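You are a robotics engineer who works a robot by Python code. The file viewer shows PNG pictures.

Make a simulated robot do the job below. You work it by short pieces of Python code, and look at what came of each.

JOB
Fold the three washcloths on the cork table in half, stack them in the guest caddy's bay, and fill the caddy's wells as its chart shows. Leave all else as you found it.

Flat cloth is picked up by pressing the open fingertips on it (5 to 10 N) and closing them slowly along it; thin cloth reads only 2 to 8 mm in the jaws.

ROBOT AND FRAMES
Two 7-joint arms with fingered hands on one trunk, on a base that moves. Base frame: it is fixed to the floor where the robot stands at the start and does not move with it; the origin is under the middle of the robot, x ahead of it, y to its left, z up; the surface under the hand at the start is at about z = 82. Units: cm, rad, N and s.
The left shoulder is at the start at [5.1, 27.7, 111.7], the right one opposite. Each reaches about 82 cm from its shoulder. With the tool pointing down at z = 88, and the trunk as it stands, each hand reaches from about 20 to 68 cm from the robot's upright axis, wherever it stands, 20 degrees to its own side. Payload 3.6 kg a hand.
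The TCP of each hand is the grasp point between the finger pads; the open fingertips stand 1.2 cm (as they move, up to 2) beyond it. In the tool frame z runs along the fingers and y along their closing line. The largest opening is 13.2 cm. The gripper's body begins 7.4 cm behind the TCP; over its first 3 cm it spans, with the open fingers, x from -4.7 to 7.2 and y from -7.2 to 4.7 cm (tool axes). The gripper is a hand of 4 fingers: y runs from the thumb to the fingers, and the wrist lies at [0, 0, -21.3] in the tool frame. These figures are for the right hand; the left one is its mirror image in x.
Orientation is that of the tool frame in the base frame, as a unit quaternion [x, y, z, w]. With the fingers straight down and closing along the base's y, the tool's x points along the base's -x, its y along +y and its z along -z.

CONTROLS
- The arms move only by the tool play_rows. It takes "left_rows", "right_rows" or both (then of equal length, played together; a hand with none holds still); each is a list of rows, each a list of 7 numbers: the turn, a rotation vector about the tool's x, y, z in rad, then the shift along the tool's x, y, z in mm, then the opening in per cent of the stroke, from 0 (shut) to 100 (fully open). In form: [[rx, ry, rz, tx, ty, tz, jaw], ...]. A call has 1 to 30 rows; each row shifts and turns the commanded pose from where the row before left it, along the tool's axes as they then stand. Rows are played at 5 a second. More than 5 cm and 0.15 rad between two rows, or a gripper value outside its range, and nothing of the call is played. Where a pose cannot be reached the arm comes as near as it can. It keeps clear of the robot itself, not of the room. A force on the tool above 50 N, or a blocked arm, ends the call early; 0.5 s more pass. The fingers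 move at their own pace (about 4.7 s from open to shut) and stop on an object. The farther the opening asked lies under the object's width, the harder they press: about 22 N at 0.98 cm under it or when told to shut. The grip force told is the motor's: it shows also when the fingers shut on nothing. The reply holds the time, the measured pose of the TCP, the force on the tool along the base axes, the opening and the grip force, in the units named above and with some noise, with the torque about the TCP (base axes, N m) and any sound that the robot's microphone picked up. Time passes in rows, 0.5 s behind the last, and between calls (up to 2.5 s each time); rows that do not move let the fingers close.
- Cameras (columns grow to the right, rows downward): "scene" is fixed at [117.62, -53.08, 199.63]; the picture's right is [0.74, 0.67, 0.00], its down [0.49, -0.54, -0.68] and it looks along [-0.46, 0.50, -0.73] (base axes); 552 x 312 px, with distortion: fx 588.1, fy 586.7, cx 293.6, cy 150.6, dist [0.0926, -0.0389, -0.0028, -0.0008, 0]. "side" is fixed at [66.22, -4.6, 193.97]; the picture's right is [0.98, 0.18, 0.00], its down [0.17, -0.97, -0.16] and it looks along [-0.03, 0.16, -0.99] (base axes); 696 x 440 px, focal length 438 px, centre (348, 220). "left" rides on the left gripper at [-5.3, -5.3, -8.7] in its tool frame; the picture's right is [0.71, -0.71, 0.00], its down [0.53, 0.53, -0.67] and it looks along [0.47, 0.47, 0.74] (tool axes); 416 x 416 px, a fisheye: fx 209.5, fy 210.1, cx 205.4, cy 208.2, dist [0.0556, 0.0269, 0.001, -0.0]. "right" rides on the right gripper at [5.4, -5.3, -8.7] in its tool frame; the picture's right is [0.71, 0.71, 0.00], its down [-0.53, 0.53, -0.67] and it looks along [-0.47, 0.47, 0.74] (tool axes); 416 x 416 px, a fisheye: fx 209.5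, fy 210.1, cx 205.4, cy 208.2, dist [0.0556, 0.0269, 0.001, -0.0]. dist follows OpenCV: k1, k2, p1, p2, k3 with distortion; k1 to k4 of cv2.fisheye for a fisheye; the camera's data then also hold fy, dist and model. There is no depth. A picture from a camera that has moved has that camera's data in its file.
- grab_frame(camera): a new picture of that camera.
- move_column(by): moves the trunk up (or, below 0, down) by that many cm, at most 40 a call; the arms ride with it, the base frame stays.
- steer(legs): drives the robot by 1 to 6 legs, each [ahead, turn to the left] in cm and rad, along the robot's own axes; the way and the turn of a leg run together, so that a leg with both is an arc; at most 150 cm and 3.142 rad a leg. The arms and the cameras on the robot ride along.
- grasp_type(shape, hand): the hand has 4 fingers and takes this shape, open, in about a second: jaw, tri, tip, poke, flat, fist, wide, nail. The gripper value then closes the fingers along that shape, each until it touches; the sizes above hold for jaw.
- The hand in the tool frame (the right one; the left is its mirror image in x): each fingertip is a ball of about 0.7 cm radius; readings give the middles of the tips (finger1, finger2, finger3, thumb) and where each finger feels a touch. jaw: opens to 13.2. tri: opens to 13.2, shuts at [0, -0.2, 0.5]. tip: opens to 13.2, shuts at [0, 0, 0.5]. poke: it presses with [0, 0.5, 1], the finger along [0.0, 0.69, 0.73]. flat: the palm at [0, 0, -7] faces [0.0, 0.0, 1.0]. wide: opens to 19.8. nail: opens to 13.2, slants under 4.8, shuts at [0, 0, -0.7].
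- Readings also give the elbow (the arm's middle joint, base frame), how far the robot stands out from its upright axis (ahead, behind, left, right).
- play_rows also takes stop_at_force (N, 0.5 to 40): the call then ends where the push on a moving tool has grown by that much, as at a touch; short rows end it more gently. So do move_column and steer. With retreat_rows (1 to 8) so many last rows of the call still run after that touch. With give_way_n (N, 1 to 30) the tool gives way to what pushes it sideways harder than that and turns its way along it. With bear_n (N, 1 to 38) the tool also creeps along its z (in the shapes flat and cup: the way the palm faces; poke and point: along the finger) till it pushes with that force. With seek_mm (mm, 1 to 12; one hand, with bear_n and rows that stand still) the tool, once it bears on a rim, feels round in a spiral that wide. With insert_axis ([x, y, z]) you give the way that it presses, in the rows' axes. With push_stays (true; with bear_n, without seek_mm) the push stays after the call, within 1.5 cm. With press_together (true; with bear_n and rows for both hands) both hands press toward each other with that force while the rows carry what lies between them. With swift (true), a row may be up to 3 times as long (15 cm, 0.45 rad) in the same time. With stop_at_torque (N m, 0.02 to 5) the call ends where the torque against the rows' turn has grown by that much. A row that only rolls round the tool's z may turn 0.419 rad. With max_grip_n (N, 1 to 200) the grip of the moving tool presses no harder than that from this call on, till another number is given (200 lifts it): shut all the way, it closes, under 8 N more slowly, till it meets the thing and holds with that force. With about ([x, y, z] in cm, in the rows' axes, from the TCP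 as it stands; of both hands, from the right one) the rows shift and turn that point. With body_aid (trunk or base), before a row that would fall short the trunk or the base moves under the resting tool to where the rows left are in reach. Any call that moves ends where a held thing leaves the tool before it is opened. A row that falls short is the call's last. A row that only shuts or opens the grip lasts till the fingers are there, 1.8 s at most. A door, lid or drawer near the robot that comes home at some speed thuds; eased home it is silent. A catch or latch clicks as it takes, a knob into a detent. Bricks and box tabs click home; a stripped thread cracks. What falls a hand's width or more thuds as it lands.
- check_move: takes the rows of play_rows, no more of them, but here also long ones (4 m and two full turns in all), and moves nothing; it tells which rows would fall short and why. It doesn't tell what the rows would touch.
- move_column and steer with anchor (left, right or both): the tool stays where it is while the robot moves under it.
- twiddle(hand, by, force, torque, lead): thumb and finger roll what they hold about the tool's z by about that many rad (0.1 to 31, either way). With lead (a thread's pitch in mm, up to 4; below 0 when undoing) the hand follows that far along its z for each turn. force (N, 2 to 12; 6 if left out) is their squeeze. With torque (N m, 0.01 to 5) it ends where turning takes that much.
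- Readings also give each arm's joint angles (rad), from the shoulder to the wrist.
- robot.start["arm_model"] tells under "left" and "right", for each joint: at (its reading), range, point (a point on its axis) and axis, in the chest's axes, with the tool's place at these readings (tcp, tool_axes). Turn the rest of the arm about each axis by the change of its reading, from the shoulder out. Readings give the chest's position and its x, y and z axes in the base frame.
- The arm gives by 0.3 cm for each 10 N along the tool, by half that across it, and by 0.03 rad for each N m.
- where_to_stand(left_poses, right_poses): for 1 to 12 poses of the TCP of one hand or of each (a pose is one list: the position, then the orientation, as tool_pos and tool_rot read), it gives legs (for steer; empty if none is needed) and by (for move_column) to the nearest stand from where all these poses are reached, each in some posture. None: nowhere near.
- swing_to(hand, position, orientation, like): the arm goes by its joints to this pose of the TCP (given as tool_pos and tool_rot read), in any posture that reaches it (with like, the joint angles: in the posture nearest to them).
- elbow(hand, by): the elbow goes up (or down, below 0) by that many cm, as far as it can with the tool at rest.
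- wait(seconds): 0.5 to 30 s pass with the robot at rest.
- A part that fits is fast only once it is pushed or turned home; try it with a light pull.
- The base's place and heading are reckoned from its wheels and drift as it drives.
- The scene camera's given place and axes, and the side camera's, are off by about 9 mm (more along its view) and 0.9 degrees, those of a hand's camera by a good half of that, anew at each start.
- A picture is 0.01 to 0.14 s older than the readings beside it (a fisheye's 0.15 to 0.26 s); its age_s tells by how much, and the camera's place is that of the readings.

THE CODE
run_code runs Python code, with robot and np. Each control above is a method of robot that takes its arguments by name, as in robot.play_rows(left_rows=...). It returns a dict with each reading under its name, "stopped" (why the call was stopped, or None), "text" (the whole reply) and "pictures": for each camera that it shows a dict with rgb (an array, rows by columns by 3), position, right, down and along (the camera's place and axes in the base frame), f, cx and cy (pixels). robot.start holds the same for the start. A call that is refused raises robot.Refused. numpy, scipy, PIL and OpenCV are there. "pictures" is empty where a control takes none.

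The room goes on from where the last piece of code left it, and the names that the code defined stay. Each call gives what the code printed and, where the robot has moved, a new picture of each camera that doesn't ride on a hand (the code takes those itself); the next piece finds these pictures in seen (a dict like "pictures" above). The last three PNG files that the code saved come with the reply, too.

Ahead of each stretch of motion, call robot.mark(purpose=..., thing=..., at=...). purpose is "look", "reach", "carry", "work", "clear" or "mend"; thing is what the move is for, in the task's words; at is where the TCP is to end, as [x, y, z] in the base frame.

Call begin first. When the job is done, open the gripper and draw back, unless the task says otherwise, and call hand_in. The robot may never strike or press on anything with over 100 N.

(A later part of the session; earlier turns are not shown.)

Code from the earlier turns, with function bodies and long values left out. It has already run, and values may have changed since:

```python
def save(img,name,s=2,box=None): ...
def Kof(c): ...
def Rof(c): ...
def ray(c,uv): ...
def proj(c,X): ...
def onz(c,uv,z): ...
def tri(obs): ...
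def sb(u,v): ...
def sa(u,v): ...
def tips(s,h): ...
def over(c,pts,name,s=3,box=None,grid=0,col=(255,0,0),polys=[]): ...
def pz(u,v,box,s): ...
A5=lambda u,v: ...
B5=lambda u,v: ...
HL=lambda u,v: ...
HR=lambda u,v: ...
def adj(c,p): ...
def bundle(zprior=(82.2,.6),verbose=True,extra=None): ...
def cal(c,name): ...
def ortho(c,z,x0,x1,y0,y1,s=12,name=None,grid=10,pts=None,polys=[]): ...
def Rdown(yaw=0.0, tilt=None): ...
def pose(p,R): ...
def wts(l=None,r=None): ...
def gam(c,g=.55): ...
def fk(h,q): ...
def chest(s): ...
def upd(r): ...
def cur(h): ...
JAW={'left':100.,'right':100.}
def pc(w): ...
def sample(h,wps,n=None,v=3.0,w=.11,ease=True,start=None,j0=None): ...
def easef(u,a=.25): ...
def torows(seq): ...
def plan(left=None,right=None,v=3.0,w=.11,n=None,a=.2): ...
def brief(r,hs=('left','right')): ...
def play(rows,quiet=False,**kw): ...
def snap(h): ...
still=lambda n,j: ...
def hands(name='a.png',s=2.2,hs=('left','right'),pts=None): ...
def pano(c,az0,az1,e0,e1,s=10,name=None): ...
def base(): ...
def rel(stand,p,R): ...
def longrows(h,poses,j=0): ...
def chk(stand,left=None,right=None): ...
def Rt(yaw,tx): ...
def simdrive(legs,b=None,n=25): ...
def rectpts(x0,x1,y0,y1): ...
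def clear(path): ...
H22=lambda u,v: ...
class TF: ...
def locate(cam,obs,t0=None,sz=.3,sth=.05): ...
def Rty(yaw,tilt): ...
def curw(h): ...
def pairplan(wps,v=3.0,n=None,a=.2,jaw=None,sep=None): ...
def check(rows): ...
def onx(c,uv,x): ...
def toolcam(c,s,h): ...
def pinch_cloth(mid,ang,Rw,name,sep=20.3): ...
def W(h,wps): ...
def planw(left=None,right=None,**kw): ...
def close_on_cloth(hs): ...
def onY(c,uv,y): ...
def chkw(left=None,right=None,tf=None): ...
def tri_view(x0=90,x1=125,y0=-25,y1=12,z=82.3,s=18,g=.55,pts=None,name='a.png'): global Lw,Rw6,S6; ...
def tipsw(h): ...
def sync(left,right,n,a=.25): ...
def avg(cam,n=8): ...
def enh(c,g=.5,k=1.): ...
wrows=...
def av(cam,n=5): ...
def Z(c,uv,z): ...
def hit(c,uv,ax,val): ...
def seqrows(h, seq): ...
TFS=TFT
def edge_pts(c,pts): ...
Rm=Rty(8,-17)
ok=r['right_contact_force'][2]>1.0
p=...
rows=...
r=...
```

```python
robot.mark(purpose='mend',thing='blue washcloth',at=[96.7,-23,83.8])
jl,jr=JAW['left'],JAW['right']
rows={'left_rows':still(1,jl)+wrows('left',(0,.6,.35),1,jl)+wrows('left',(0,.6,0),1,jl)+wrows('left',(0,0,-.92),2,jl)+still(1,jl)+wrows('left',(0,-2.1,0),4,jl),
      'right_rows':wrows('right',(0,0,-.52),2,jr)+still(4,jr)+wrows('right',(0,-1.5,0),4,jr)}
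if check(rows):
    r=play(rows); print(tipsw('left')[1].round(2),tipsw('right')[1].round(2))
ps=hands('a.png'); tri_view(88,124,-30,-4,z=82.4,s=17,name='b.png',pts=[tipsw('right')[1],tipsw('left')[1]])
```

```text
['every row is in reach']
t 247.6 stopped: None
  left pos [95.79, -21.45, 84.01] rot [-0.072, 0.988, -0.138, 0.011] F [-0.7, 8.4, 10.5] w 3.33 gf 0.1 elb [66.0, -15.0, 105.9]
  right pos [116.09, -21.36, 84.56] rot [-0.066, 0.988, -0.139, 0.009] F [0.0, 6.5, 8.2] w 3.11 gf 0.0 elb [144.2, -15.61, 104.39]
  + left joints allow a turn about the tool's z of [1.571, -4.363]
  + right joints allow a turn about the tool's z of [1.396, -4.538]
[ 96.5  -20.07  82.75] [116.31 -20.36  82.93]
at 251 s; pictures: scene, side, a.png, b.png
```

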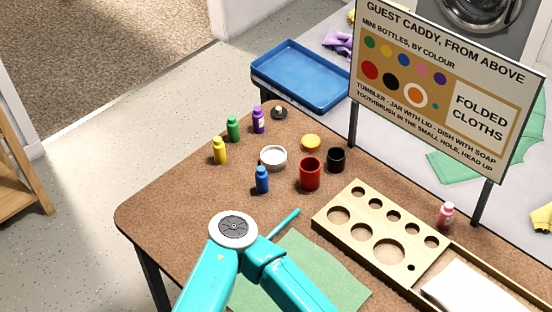

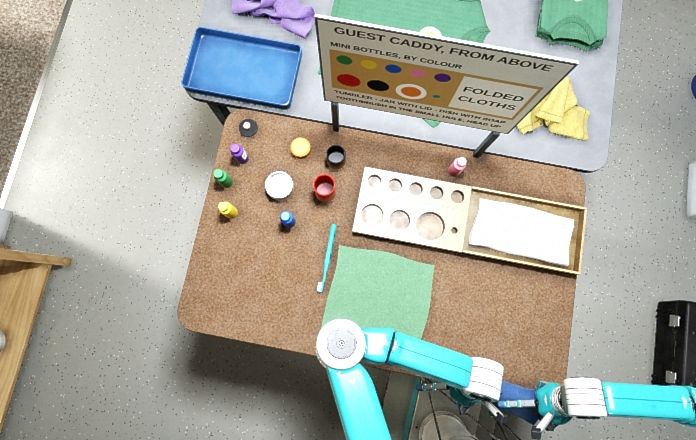

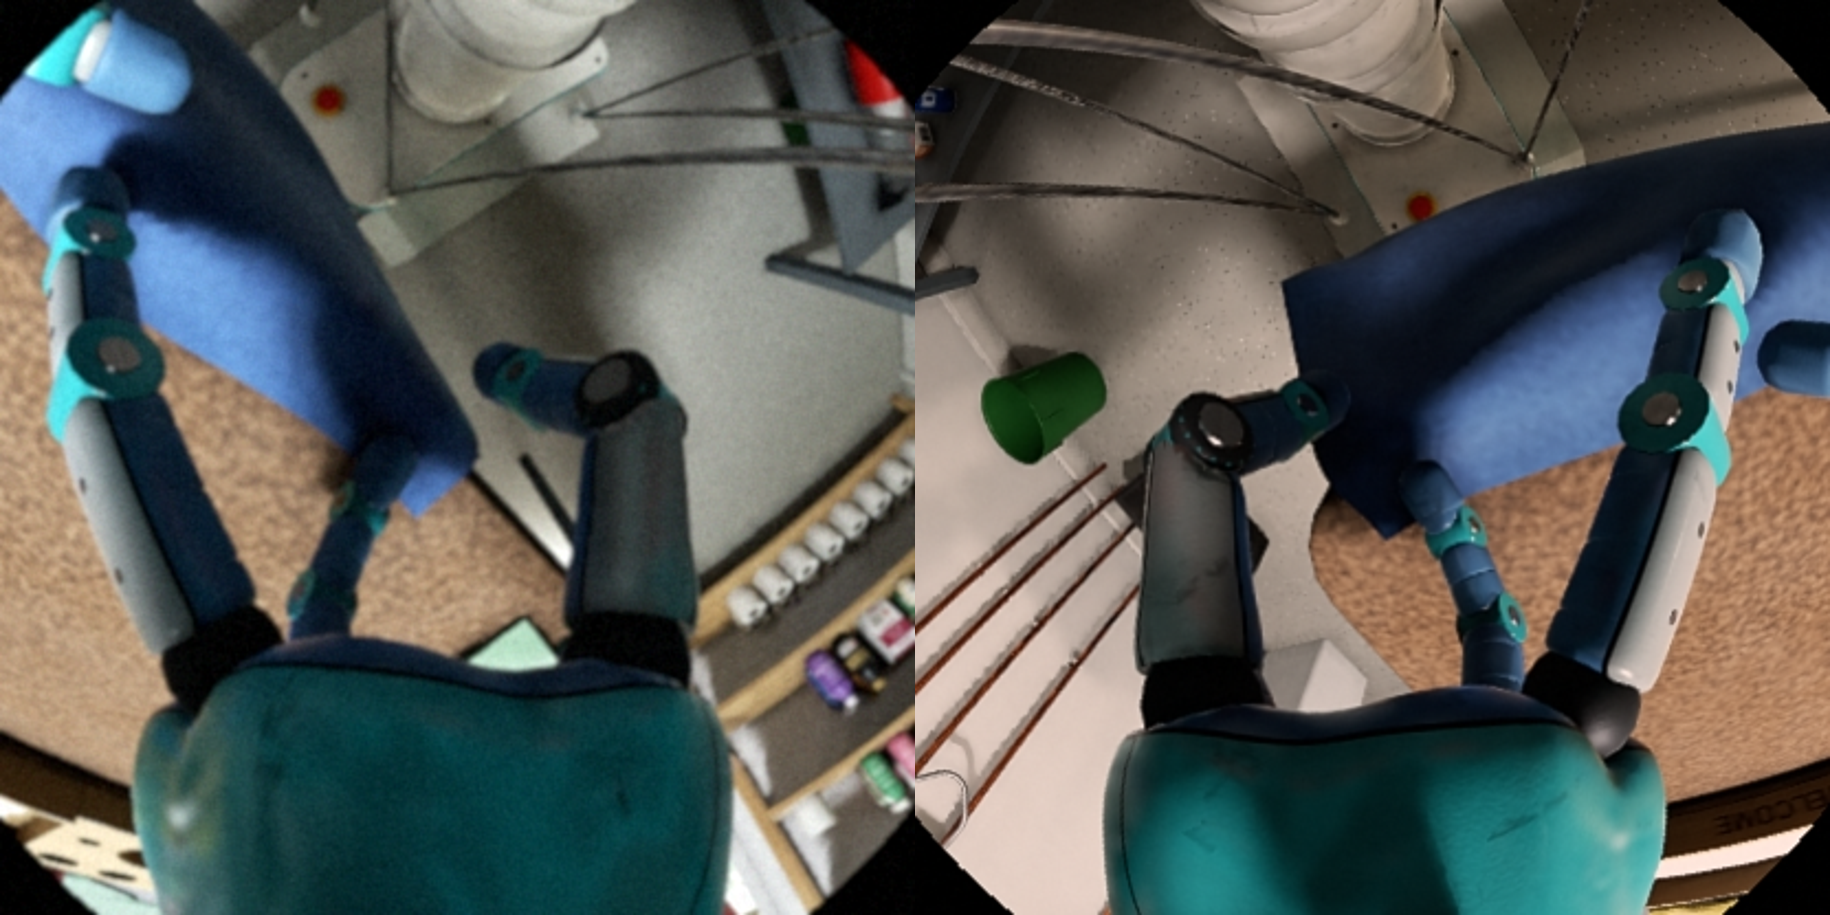

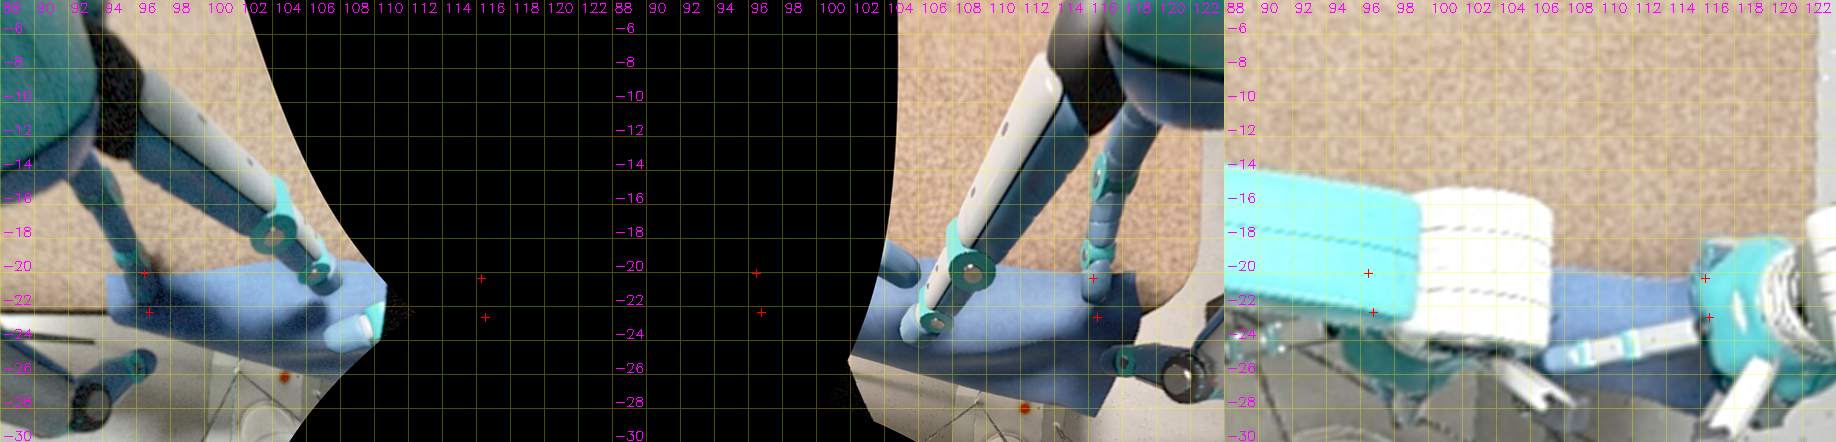

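```python
ft=np.array([0,2.18,.53])
N=22; s=np.clip(easef(np.linspace(0,1,N+1),.3),0,1); ys=24.8*s
tl=np.interp(ys,[0,5,15,25],[-17,-16,-1.5,-1.5])
seq=[(np.array([0,y,0])-Rty(8,t).apply(ft),Rty(8,t)) for y,t in zip(ys,tl)]
rows={h+'_rows':still(2,JAW[h])+torows([(p,R,JAW[h]) for p,R in seq]) for h in('left','right')}
print(np.round(rows['left_rows'],2)[[2,6,12,-1]])
if check(rows):
    robot.mark(purpose='mend',thing='blue washcloth',at=[96.8,1.4,83.5])
    r=play(rows,bear_n=7); print(tipsw('left').round(2),tipsw('right').round(2))
ps=hands('a.png'); tri_view(88,124,-26,10,z=82.3,s=17,name='b.png',pts=[tipsw('right')[1],tipsw('left')[1]])
```

```text
[[-0.    0.    0.   -0.17  1.15 -0.34 22.73]
 [-0.   -0.   -0.   -1.53 10.4  -3.02 22.73]
 [-0.04 -0.    0.   -2.24 15.61 -1.22 22.73]
 [ 0.    0.    0.   -0.17  1.21 -0.03 22.73]]
['every row is in reach']
t 256.8 stopped: None
  left pos [95.75, 2.2, 83.23] rot [-0.071, 0.997, -0.01, 0.0] F [-0.7, -2.5, 4.7] w 3.15 gf 0.0 elb [71.09, -12.18, 107.4]
  right pos [116.1, 2.24, 83.65] rot [-0.071, 0.997, -0.015, -0.002] F [0.1, -2.7, 4.2] w 2.87 gf 0.0 elb [139.18, -14.51, 106.69]
  + left_touch [None, [0.13, 2.31, 1.44], None, None]
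  + right_touch [None, [-0.07, 2.21, 1.33], None, None]
  + left joints allow a turn about the tool's z of [1.047, -4.887]
  + right joints allow a turn about the tool's z of [2.094, -3.84]
[[106.24   2.65  84.22]
 [ 96.43   3.63  82.52]
 [ 87.46  -0.    84.01]
 [ 97.05  -0.92  82.73]] [[107.15  -0.35  84.13]
 [116.19   3.16  82.54]
 [125.58   2.19  83.78]
 [116.87  -1.28  82.81]]
at 257 s; pictures: scene, side, a.png, b.png
```

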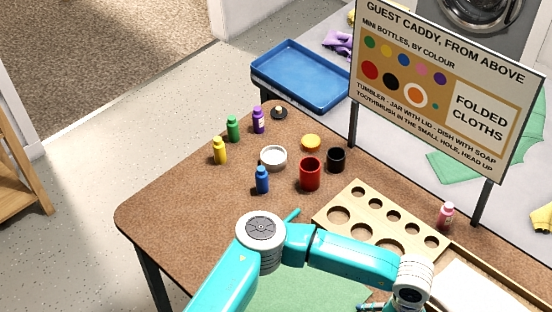

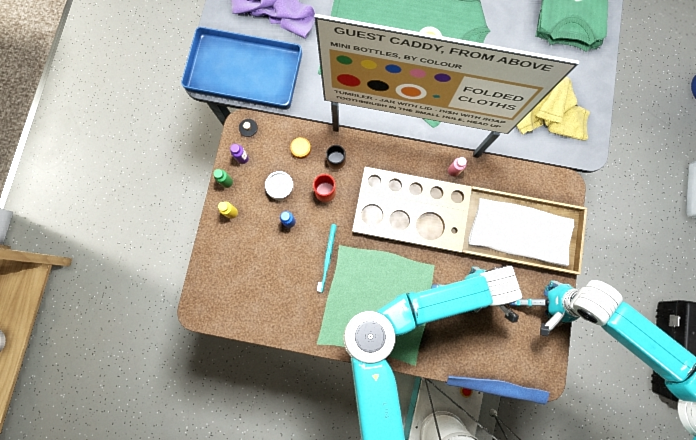

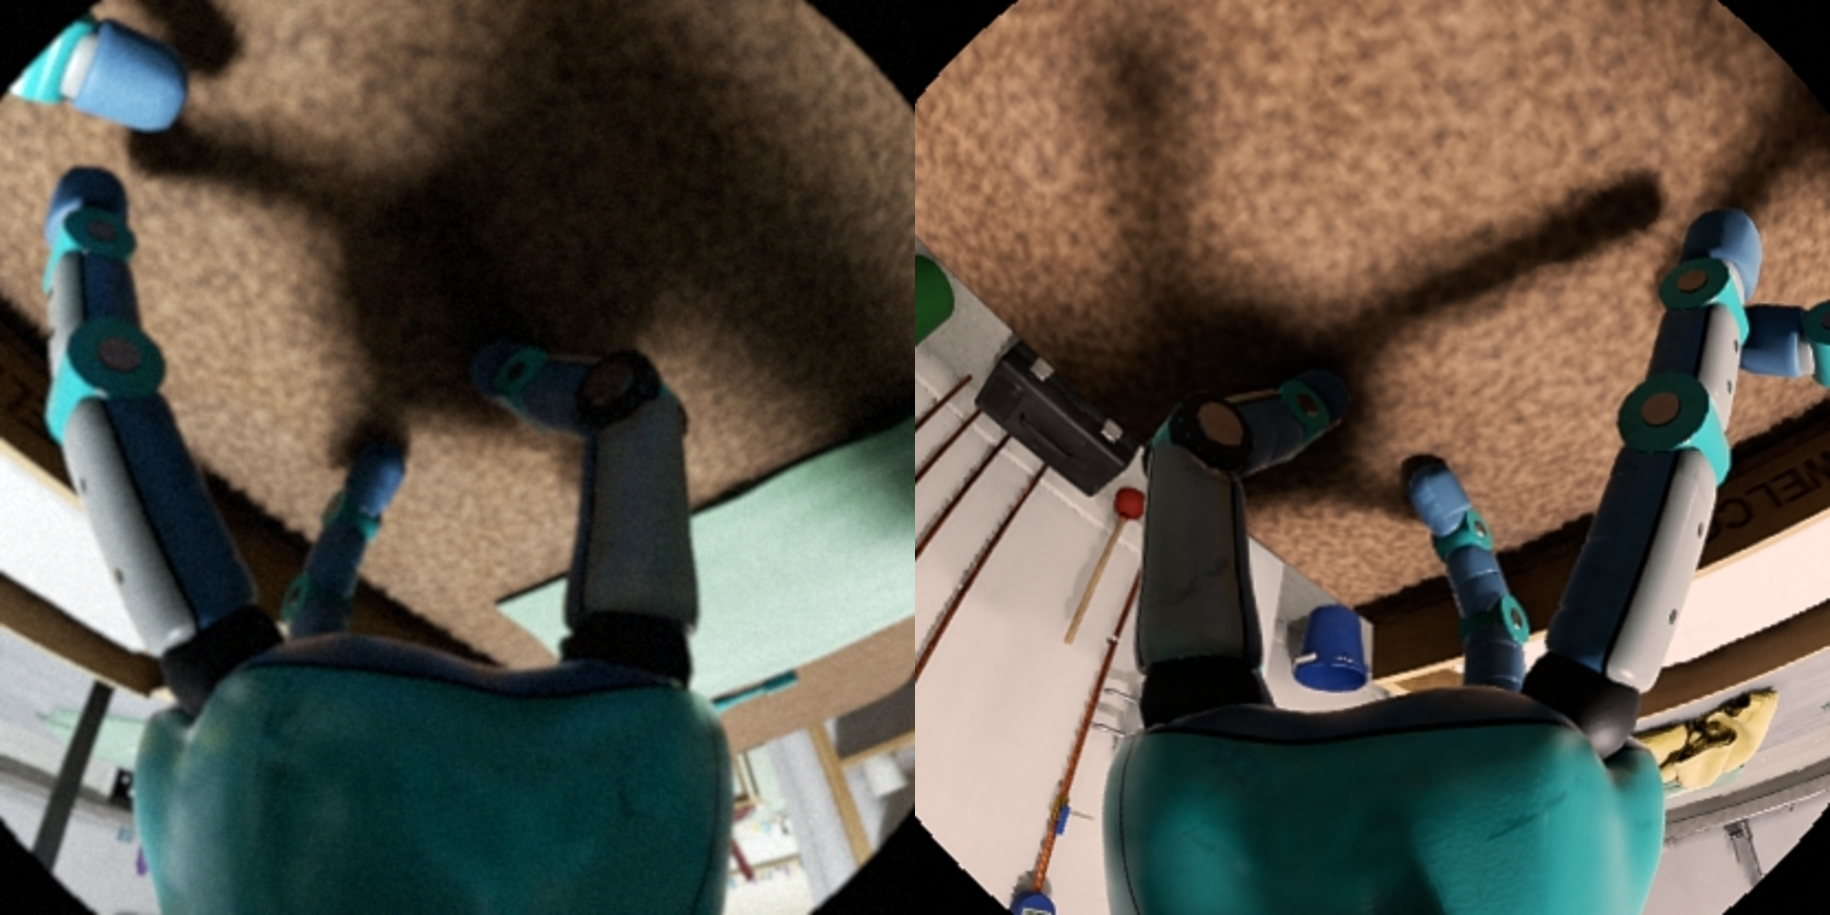

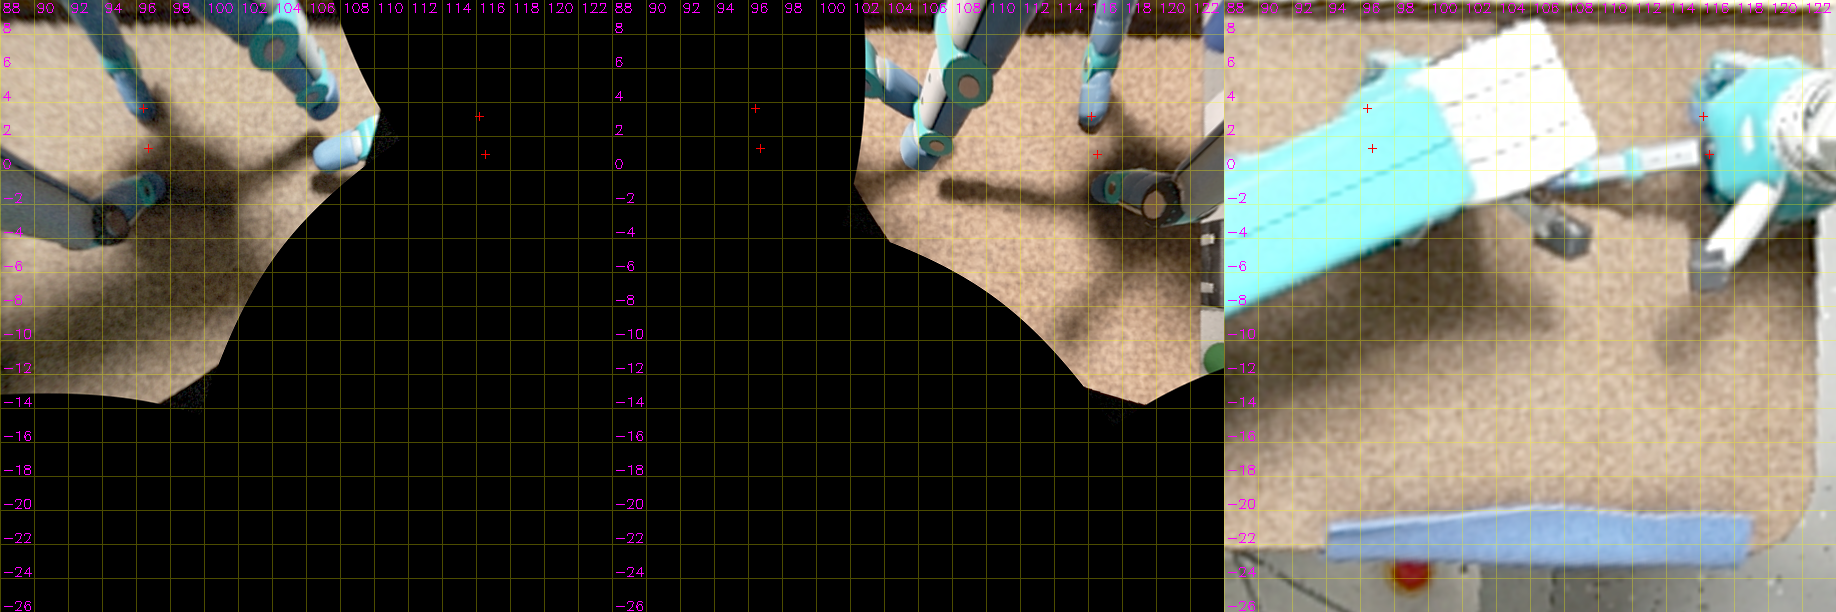

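```python
S10=cal(av('side',8),'side')
ortho(gam(S10,.7),82.3,90,124,-27,-17,44,'a.png',1)
R90=Rty(90,0)
chkw(left=[((97,0,88),Rty(20,0)),((98,-15,89),Rty(80,0)),((98.2,-21.3,86),R90),((98.2,-21.3,83),R90),((98.2,-21.3,108),R90)],right=[((116,0,88),Rty(20,0)),((115,-15,89),Rty(80,0)),((114.7,-21.3,86),R90),((114.7,-21.3,83),R90),((114.7,-21.3,108),R90)])
print(robot.grab_frame(camera='left').keys())
```

```text
['every row is in reach']
dict_keys(['stopped', 'text', 'taken', 'pictures'])
at 257 s; pictures: scene, side, a.png
```

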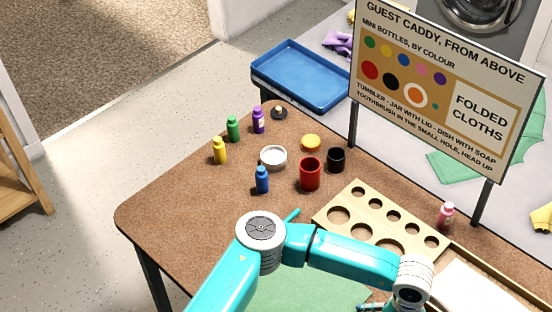

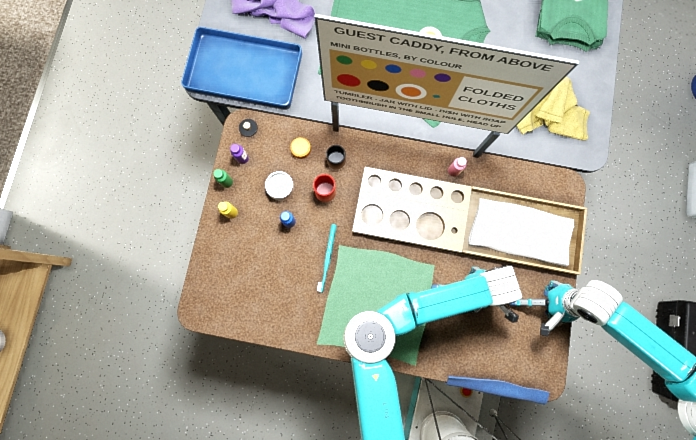

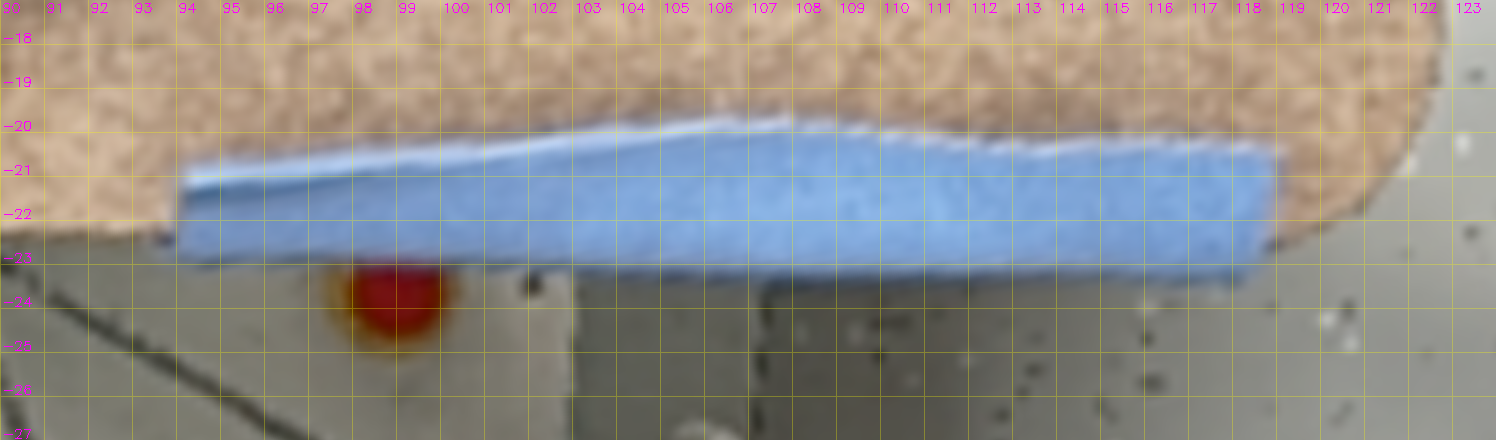

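```python
R0=Rty(8,0)
rows=sync([((96.8,-1,86.5),R0),((96.8,-9,88),R0),((96.8,-15.5,87.6),R0)],[((116.6,-1.2,86.5),R0),((116.6,-9,88),R0),((116.6,-15.5,87.6),R0)],10)
if check(rows):
    robot.mark(purpose='mend',thing='blue washcloth',at=[96.8,-15.5,87.6])
    r=play(rows)
ps=hands('a.png'); tri_view(88,124,-28,-8,z=82.3,s=17,name='b.png')
```

```text
['every row is in reach']
t 259.4 stopped: None
  left pos [95.77, -14.44, 87.44] rot [-0.071, 0.997, -0.003, 0.001] F [0.0, 0.2, 0.1] w 3.22 gf 0.2 elb [66.82, -14.11, 109.3]
  right pos [116.18, -14.06, 87.68] rot [-0.067, 0.998, 0.002, 0.001] F [0.2, 0.0, 0.3] w 2.9 gf 0.1 elb [145.0, -15.3, 107.4]
  + left joints allow a turn about the tool's z of [1.571, -4.363]
  + right joints allow a turn about the tool's z of [1.571, -4.363]
at 259 s; pictures: scene, side, a.png, b.png
```

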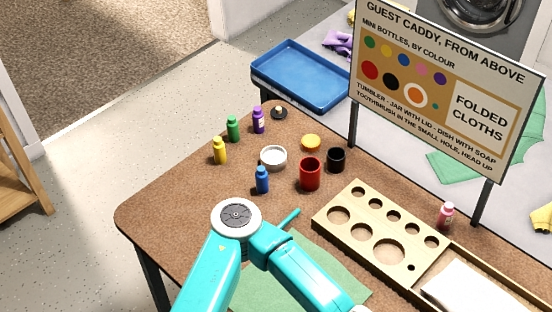

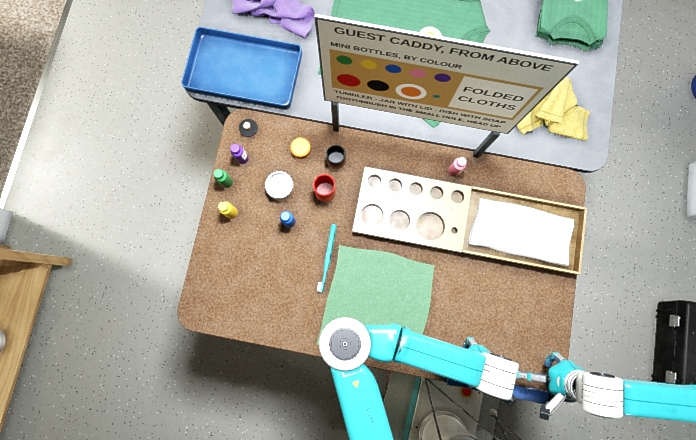

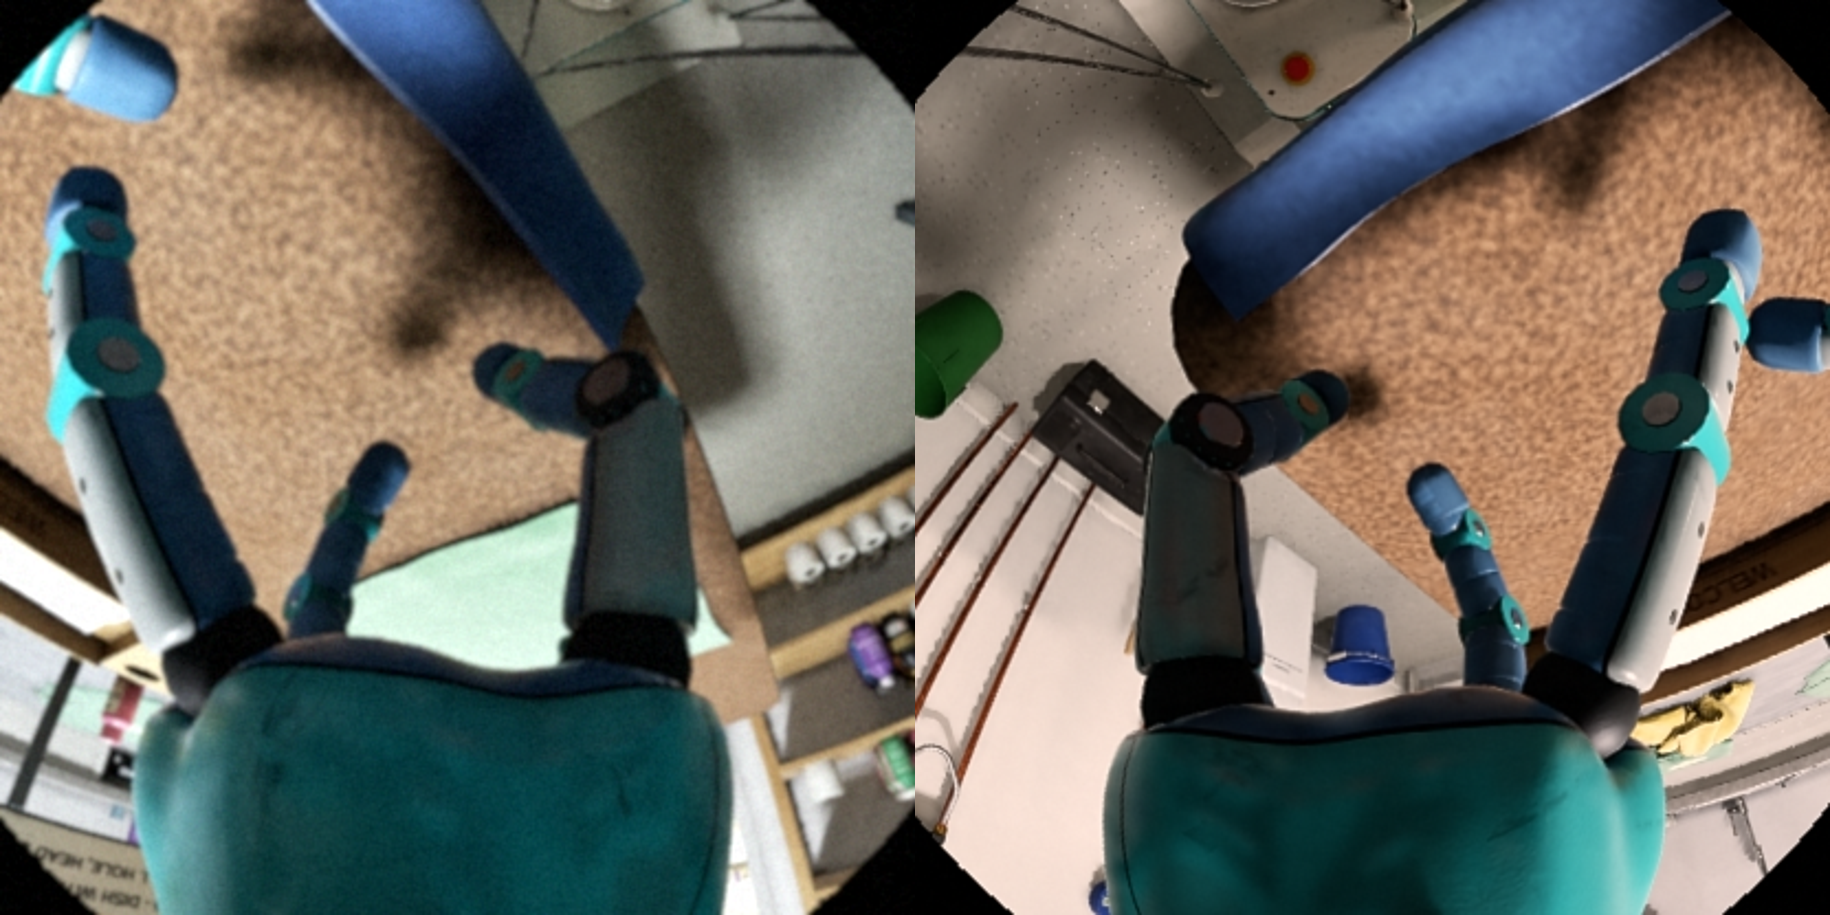

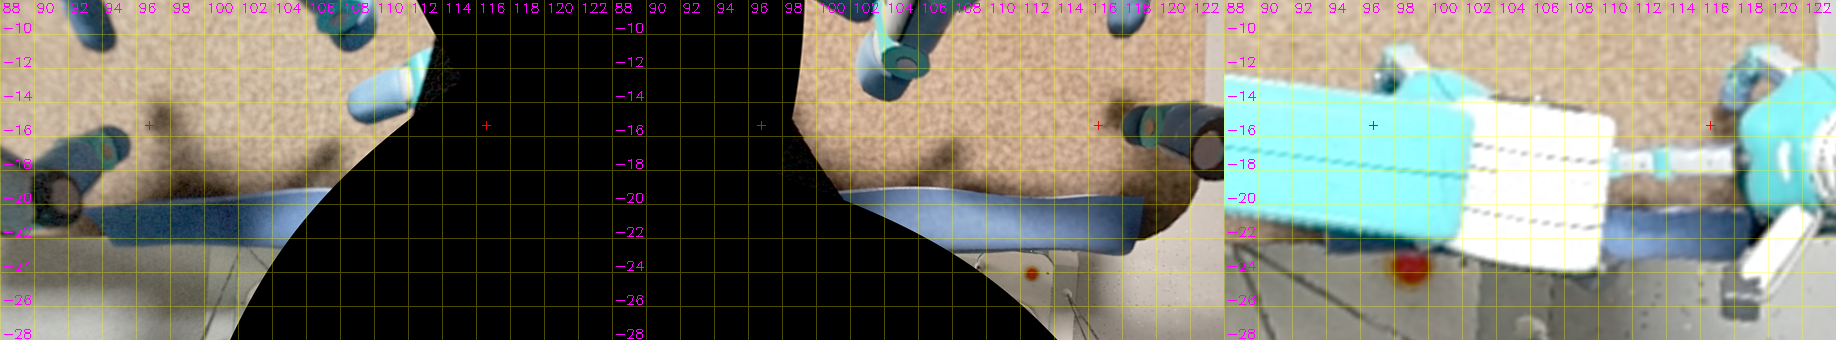

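```python
L11=TFS['left'].cam(cal(av('left',8),'left')); R11=TFS['right'].cam(cal(av('right',8),'right'))
over(gam(L11,.45),None,'a.png',6,(130,0,330,180),grid=10)
over(gam(R11,.45),None,'b.png',5,(100,0,390,170),grid=10)
print(L11['position'],R11['position'])
ps_=proj(S10,np.array([[94.2,-20.9,82.3],[119.1,-20.4,82.3]]))
for z in (82.3,83,83.5,84,84.5): print(z,Z(L11,(280,158),z).round(2),Z(S10,ps_[0],z).round(2),'|',Z(R11,(147,145),z).round(2),Z(S10,ps_[1],z).round(2))
```

```text
[102.68 -20.19  96.88] [111.83 -22.15  96.4 ]
82.3 [ 92.94 -20.52  82.3 ] [ 94.2 -20.9  82.3] | [119.18 -19.58  82.3 ] [119.11 -20.4   82.3 ]
83 [ 93.41 -20.5   83.  ] [ 94.03 -20.81  83.  ] | [118.81 -19.7   83.  ] [118.78 -20.31  83.  ]
83.5 [ 93.74 -20.49  83.5 ] [ 93.91 -20.74  83.5 ] | [118.55 -19.79  83.5 ] [118.54 -20.24  83.5 ]
84 [ 94.08 -20.48  84.  ] [ 93.78 -20.67  84.  ] | [118.29 -19.89  84.  ] [118.31 -20.18  84.  ]
84.5 [ 94.41 -20.47  84.5 ] [ 93.66 -20.6   84.5 ] | [118.03 -19.98  84.5 ] [118.08 -20.11  84.5 ]
at 259 s; pictures: a.png, b.png
```

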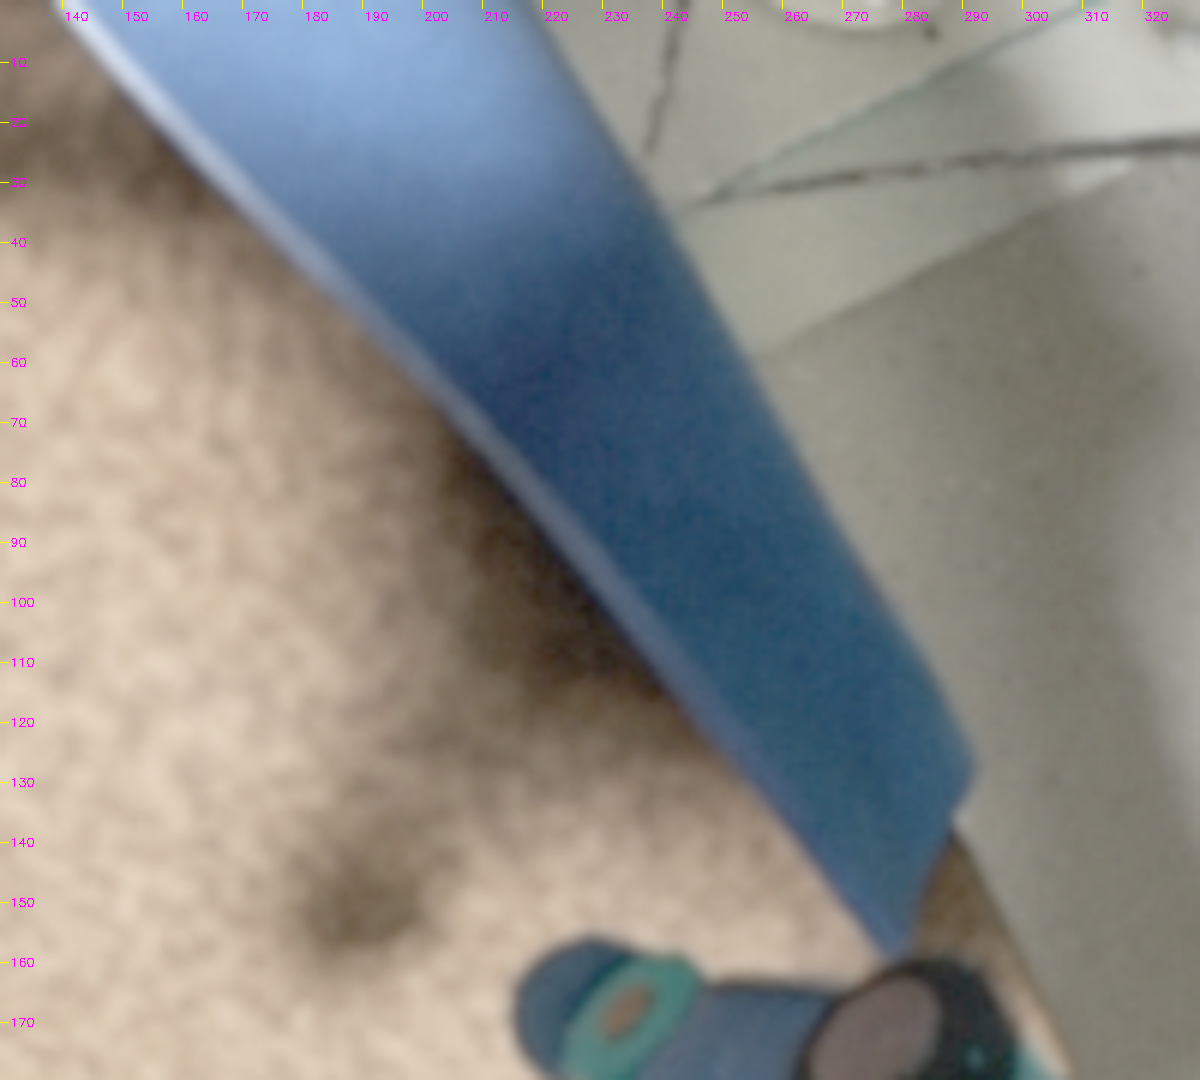

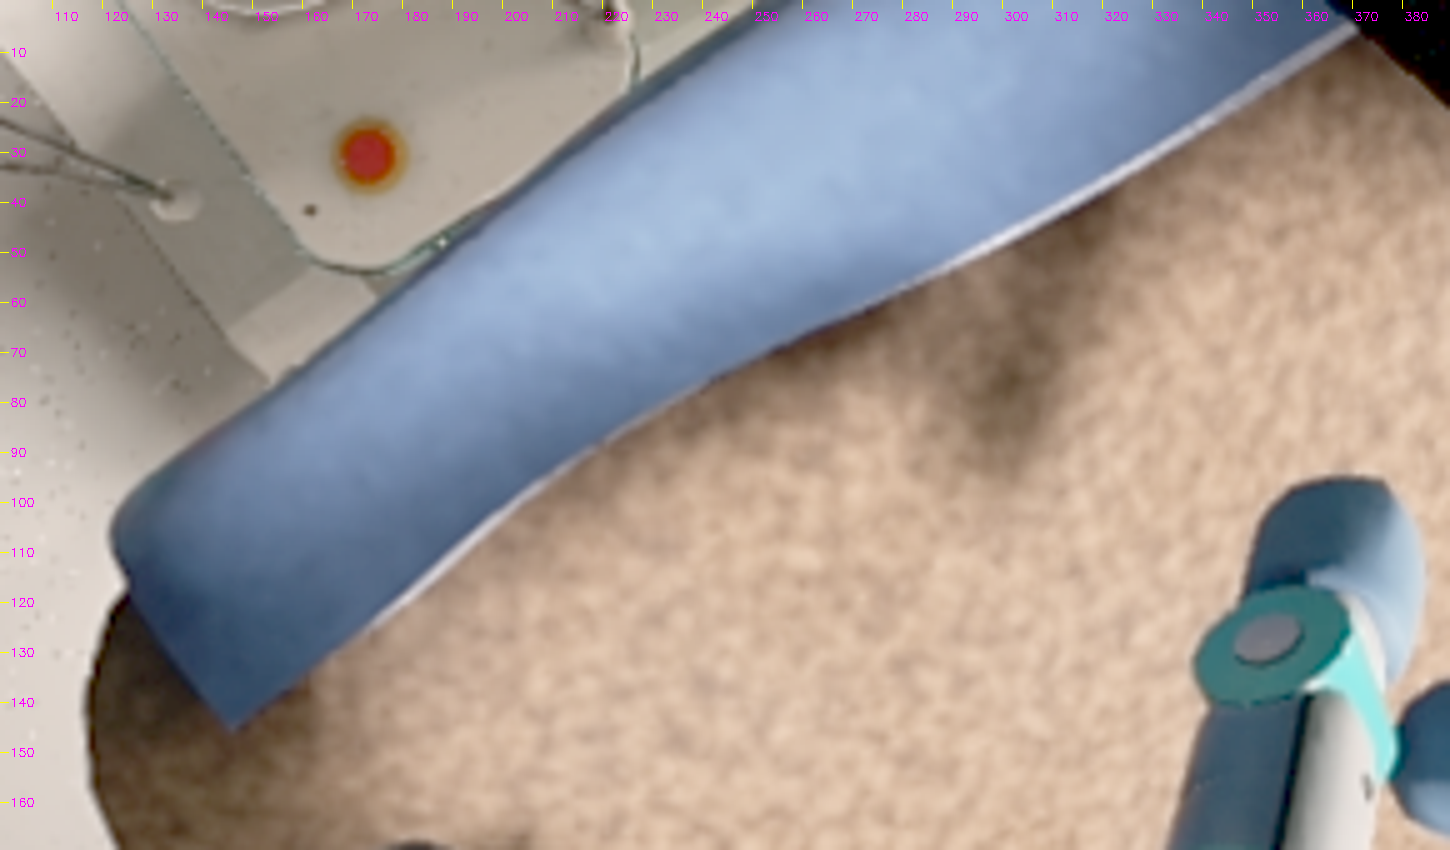

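```python
R4=Rty(8,4); J=pc(4.4)
chkw(left=[((96.4,-21,86.5),R4),((96.4,-21,83.1),R4),((96.4,-22.2,83.3),R4),((96.4,-22.2,108),Rty(8,0))],right=[((116.2,-21,86.5),R4),((116.2,-21.2,83.1),R4),((116.2,-22.4,83.3),R4),((116.2,-22.2,108),Rty(8,0))])
rows=sync([((96.5,-19.5,87.3),R4,J),((96.4,-21,85.4),R4,J)],[((116.3,-19.6,87.3),R4,J),((116.2,-21.1,85.4),R4,J)],7)
if check(rows):
    robot.mark(purpose='mend',thing='blue washcloth',at=[96.4,-21,83.2])
    r=play(rows); print(tipsw('left').round(2),tipsw('right').round(2))
L12=TFS['left'].cam(cal(av('left',5),'left')); R12=TFS['right'].cam(cal(av('right',5),'right'))
over(gam(L12,.45),tipsw('left'),'a.png',4,(20,20,320,280),grid=10)
over(gam(R12,.45),tipsw('right'),'b.png',4,(100,40,410,290),grid=10);
```

```text
['left hand would fall short: row 4 (row 4: joint 3, 4 at its end (1 is at the shoulder); short by 21.1 cm and 0.052 rad; another posture of the arm reaches the last pose; with body_aid the robot looks for a place from which the rows are in reach)']
['every row is in reach']
t 261.2 stopped: None
  left pos [95.37, -20.05, 85.4] rot [-0.067, 0.997, 0.035, -0.002] F [-0.1, 0.3, 0.2] w 4.44 gf 0.0 elb [67.58, -13.8, 107.41]
  right pos [115.76, -19.83, 85.73] rot [-0.071, 0.997, 0.031, -0.001] F [0.2, -0.1, 0.5] w 4.27 gf 0.0 elb [144.2, -15.3, 105.7]
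  + left joints allow a turn about the tool's z of [1.92, -4.189]
  + right joints allow a turn about the tool's z of [1.396, -4.712]
[[105.88 -19.77  86.41]
 [ 96.07 -18.06  85.1 ]
 [ 87.08 -22.25  86.17]
 [ 96.71 -23.79  84.63]] [[106.82 -22.5   86.13]
 [115.82 -18.25  84.88]
 [125.42 -19.94  86.01]
 [116.65 -23.82  84.62]]
at 261 s; pictures: scene, side, a.png, b.png
```

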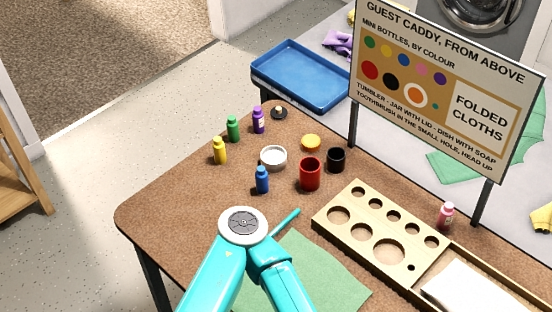

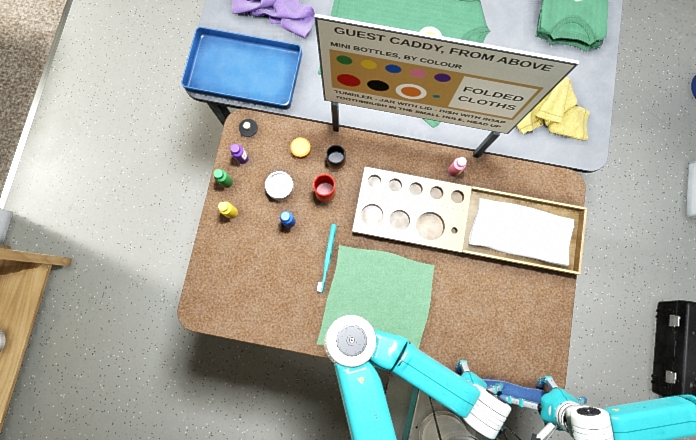

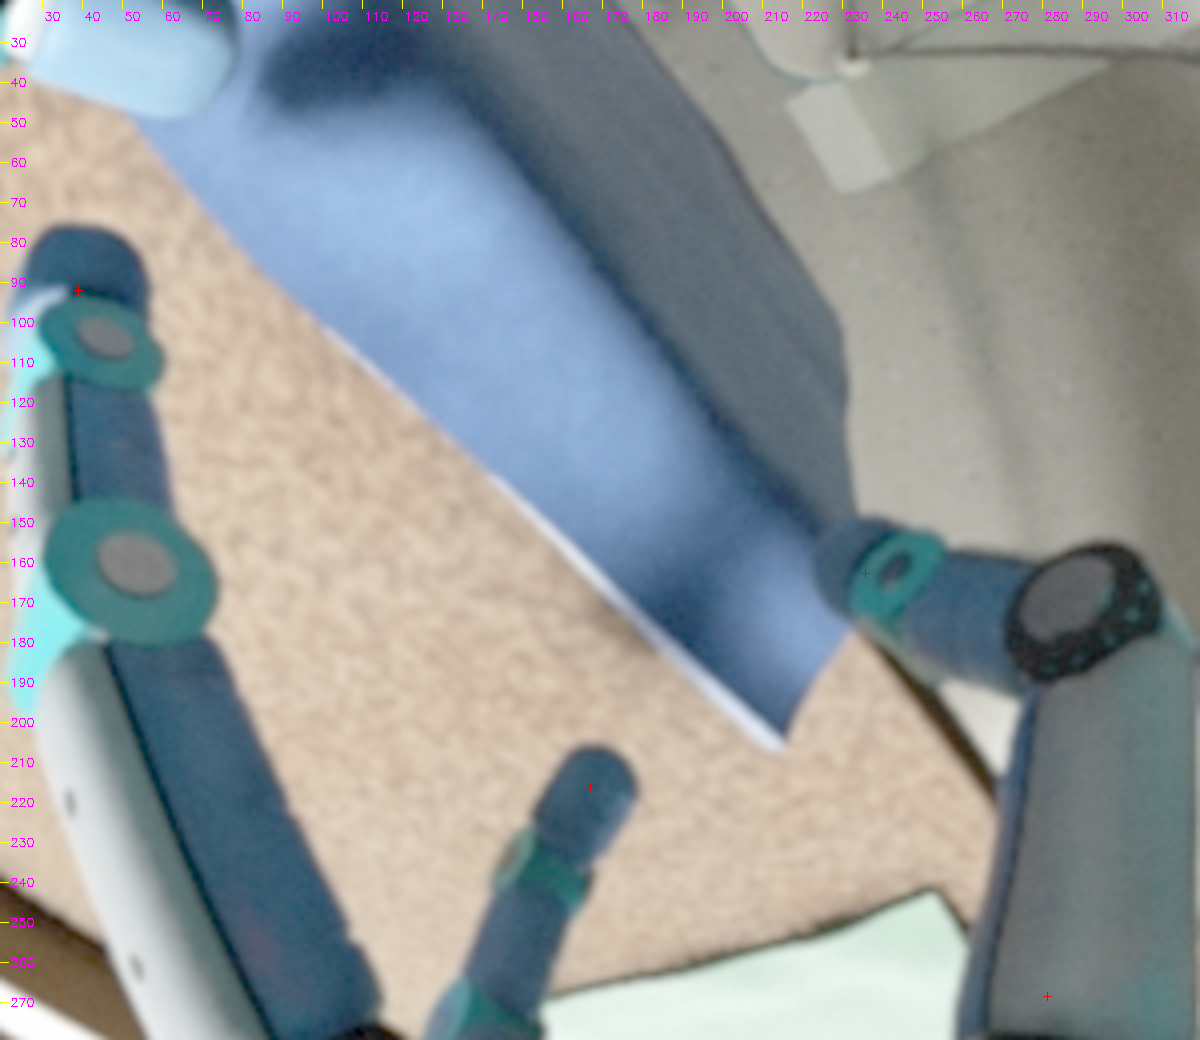

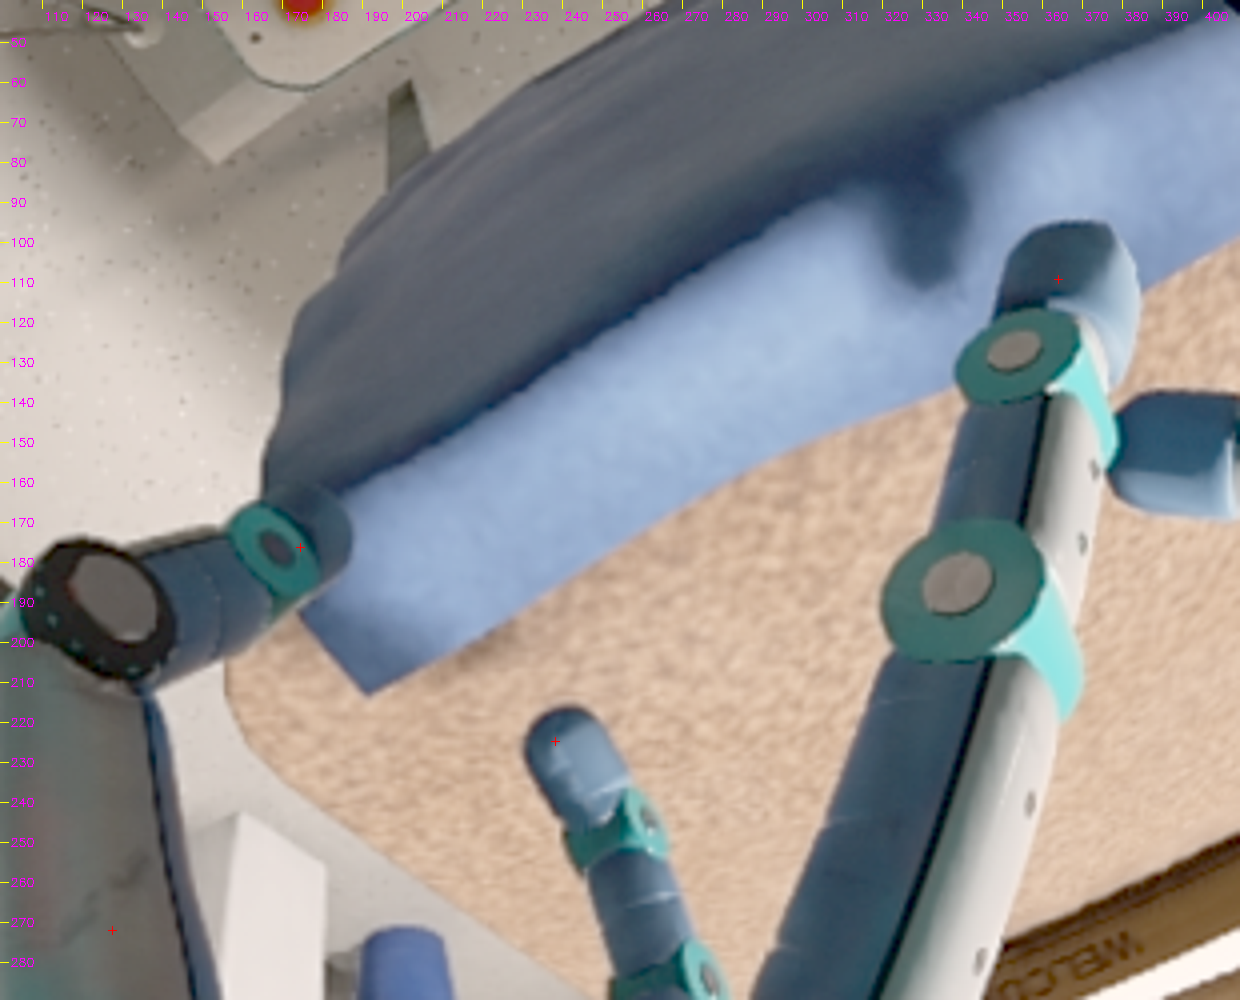

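```python
def tri2(*obs):
    A=np.zeros((3,3)); b=np.zeros(3); R_=[]
    for c,uv in obs:
        o=np.array(c['position'],float); d=Z(c,uv,o[2]-5)-o; d/=np.linalg.norm(d); M=np.eye(3)-np.outer(d,d); A+=M; b+=M@o; R_.append((o,M))
    p=np.linalg.solve(A,b); return p.round(2),[round(float(np.linalg.norm(M@(p-o))),2) for o,M in R_]
print('L corner',tri2((L11,(279,159)),(L12,(214,206))))
print('R corner',tri2((R11,(146,145.5)),(R12,(191.5,213))))
print('L edge meets table',tri2((L11,(288.5,136)),(L12,(232,176))))
print('L table edge',Z(L12,(250,198),82.0).round(2),Z(L11,(300,160),82.0).round(2))
print('R table edge',Z(R11,(125,118),82.0).round(2),Z(R11,(120,125),82.0).round(2),Z(R12,(156,205),82).round(2))
print('R edge mid',[tri2((R11,(200,100)),(R12,uv)) for uv in[(250,180),(260,174),(270,168)]])
for t,y in((0,-20),(-15,-21),(-25,-22)):
    print(t,y); chkw(left=[((96.4,-22,86),Rty(8,2)),((96.4,-21.5,96),Rty(8,t*.6)),((96.4,y,107.5),Rty(8,t))],right=[((116.2,-22,86),Rty(8,2)),((116.2,-21.5,96),Rty(8,t*.6)),((116.2,y,107.5),Rty(8,t))])
```

```text
L corner (array([ 93.95, -20.38,  83.73]), [0.07, 0.07])
R corner (array([118.8 , -19.73,  83.08]), [0.05, 0.05])
L edge meets table (array([ 93.9 , -22.01,  81.4 ]), [0.11, 0.11])
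L table edge [ 91.79 -22.27  82.  ] [ 91.57 -21.94  82.  ]
R table edge [119.06 -22.1   82.  ] [119.75 -22.    82.  ] [121.11 -21.38  82.  ]
R edge mid [(array([113.8 , -19.91,  83.3 ]), [0.13, 0.13]), (array([113.39, -19.99,  83.47]), [0.51, 0.51]), (array([112.96, -20.19,  83.91]), [0.87, 0.87])]
0 -20
   ['every row is in reach']
-15 -21
   ['every row is in reach']
-25 -22
   ['every row is in reach']
at 261 s; pictures: scene, side
```

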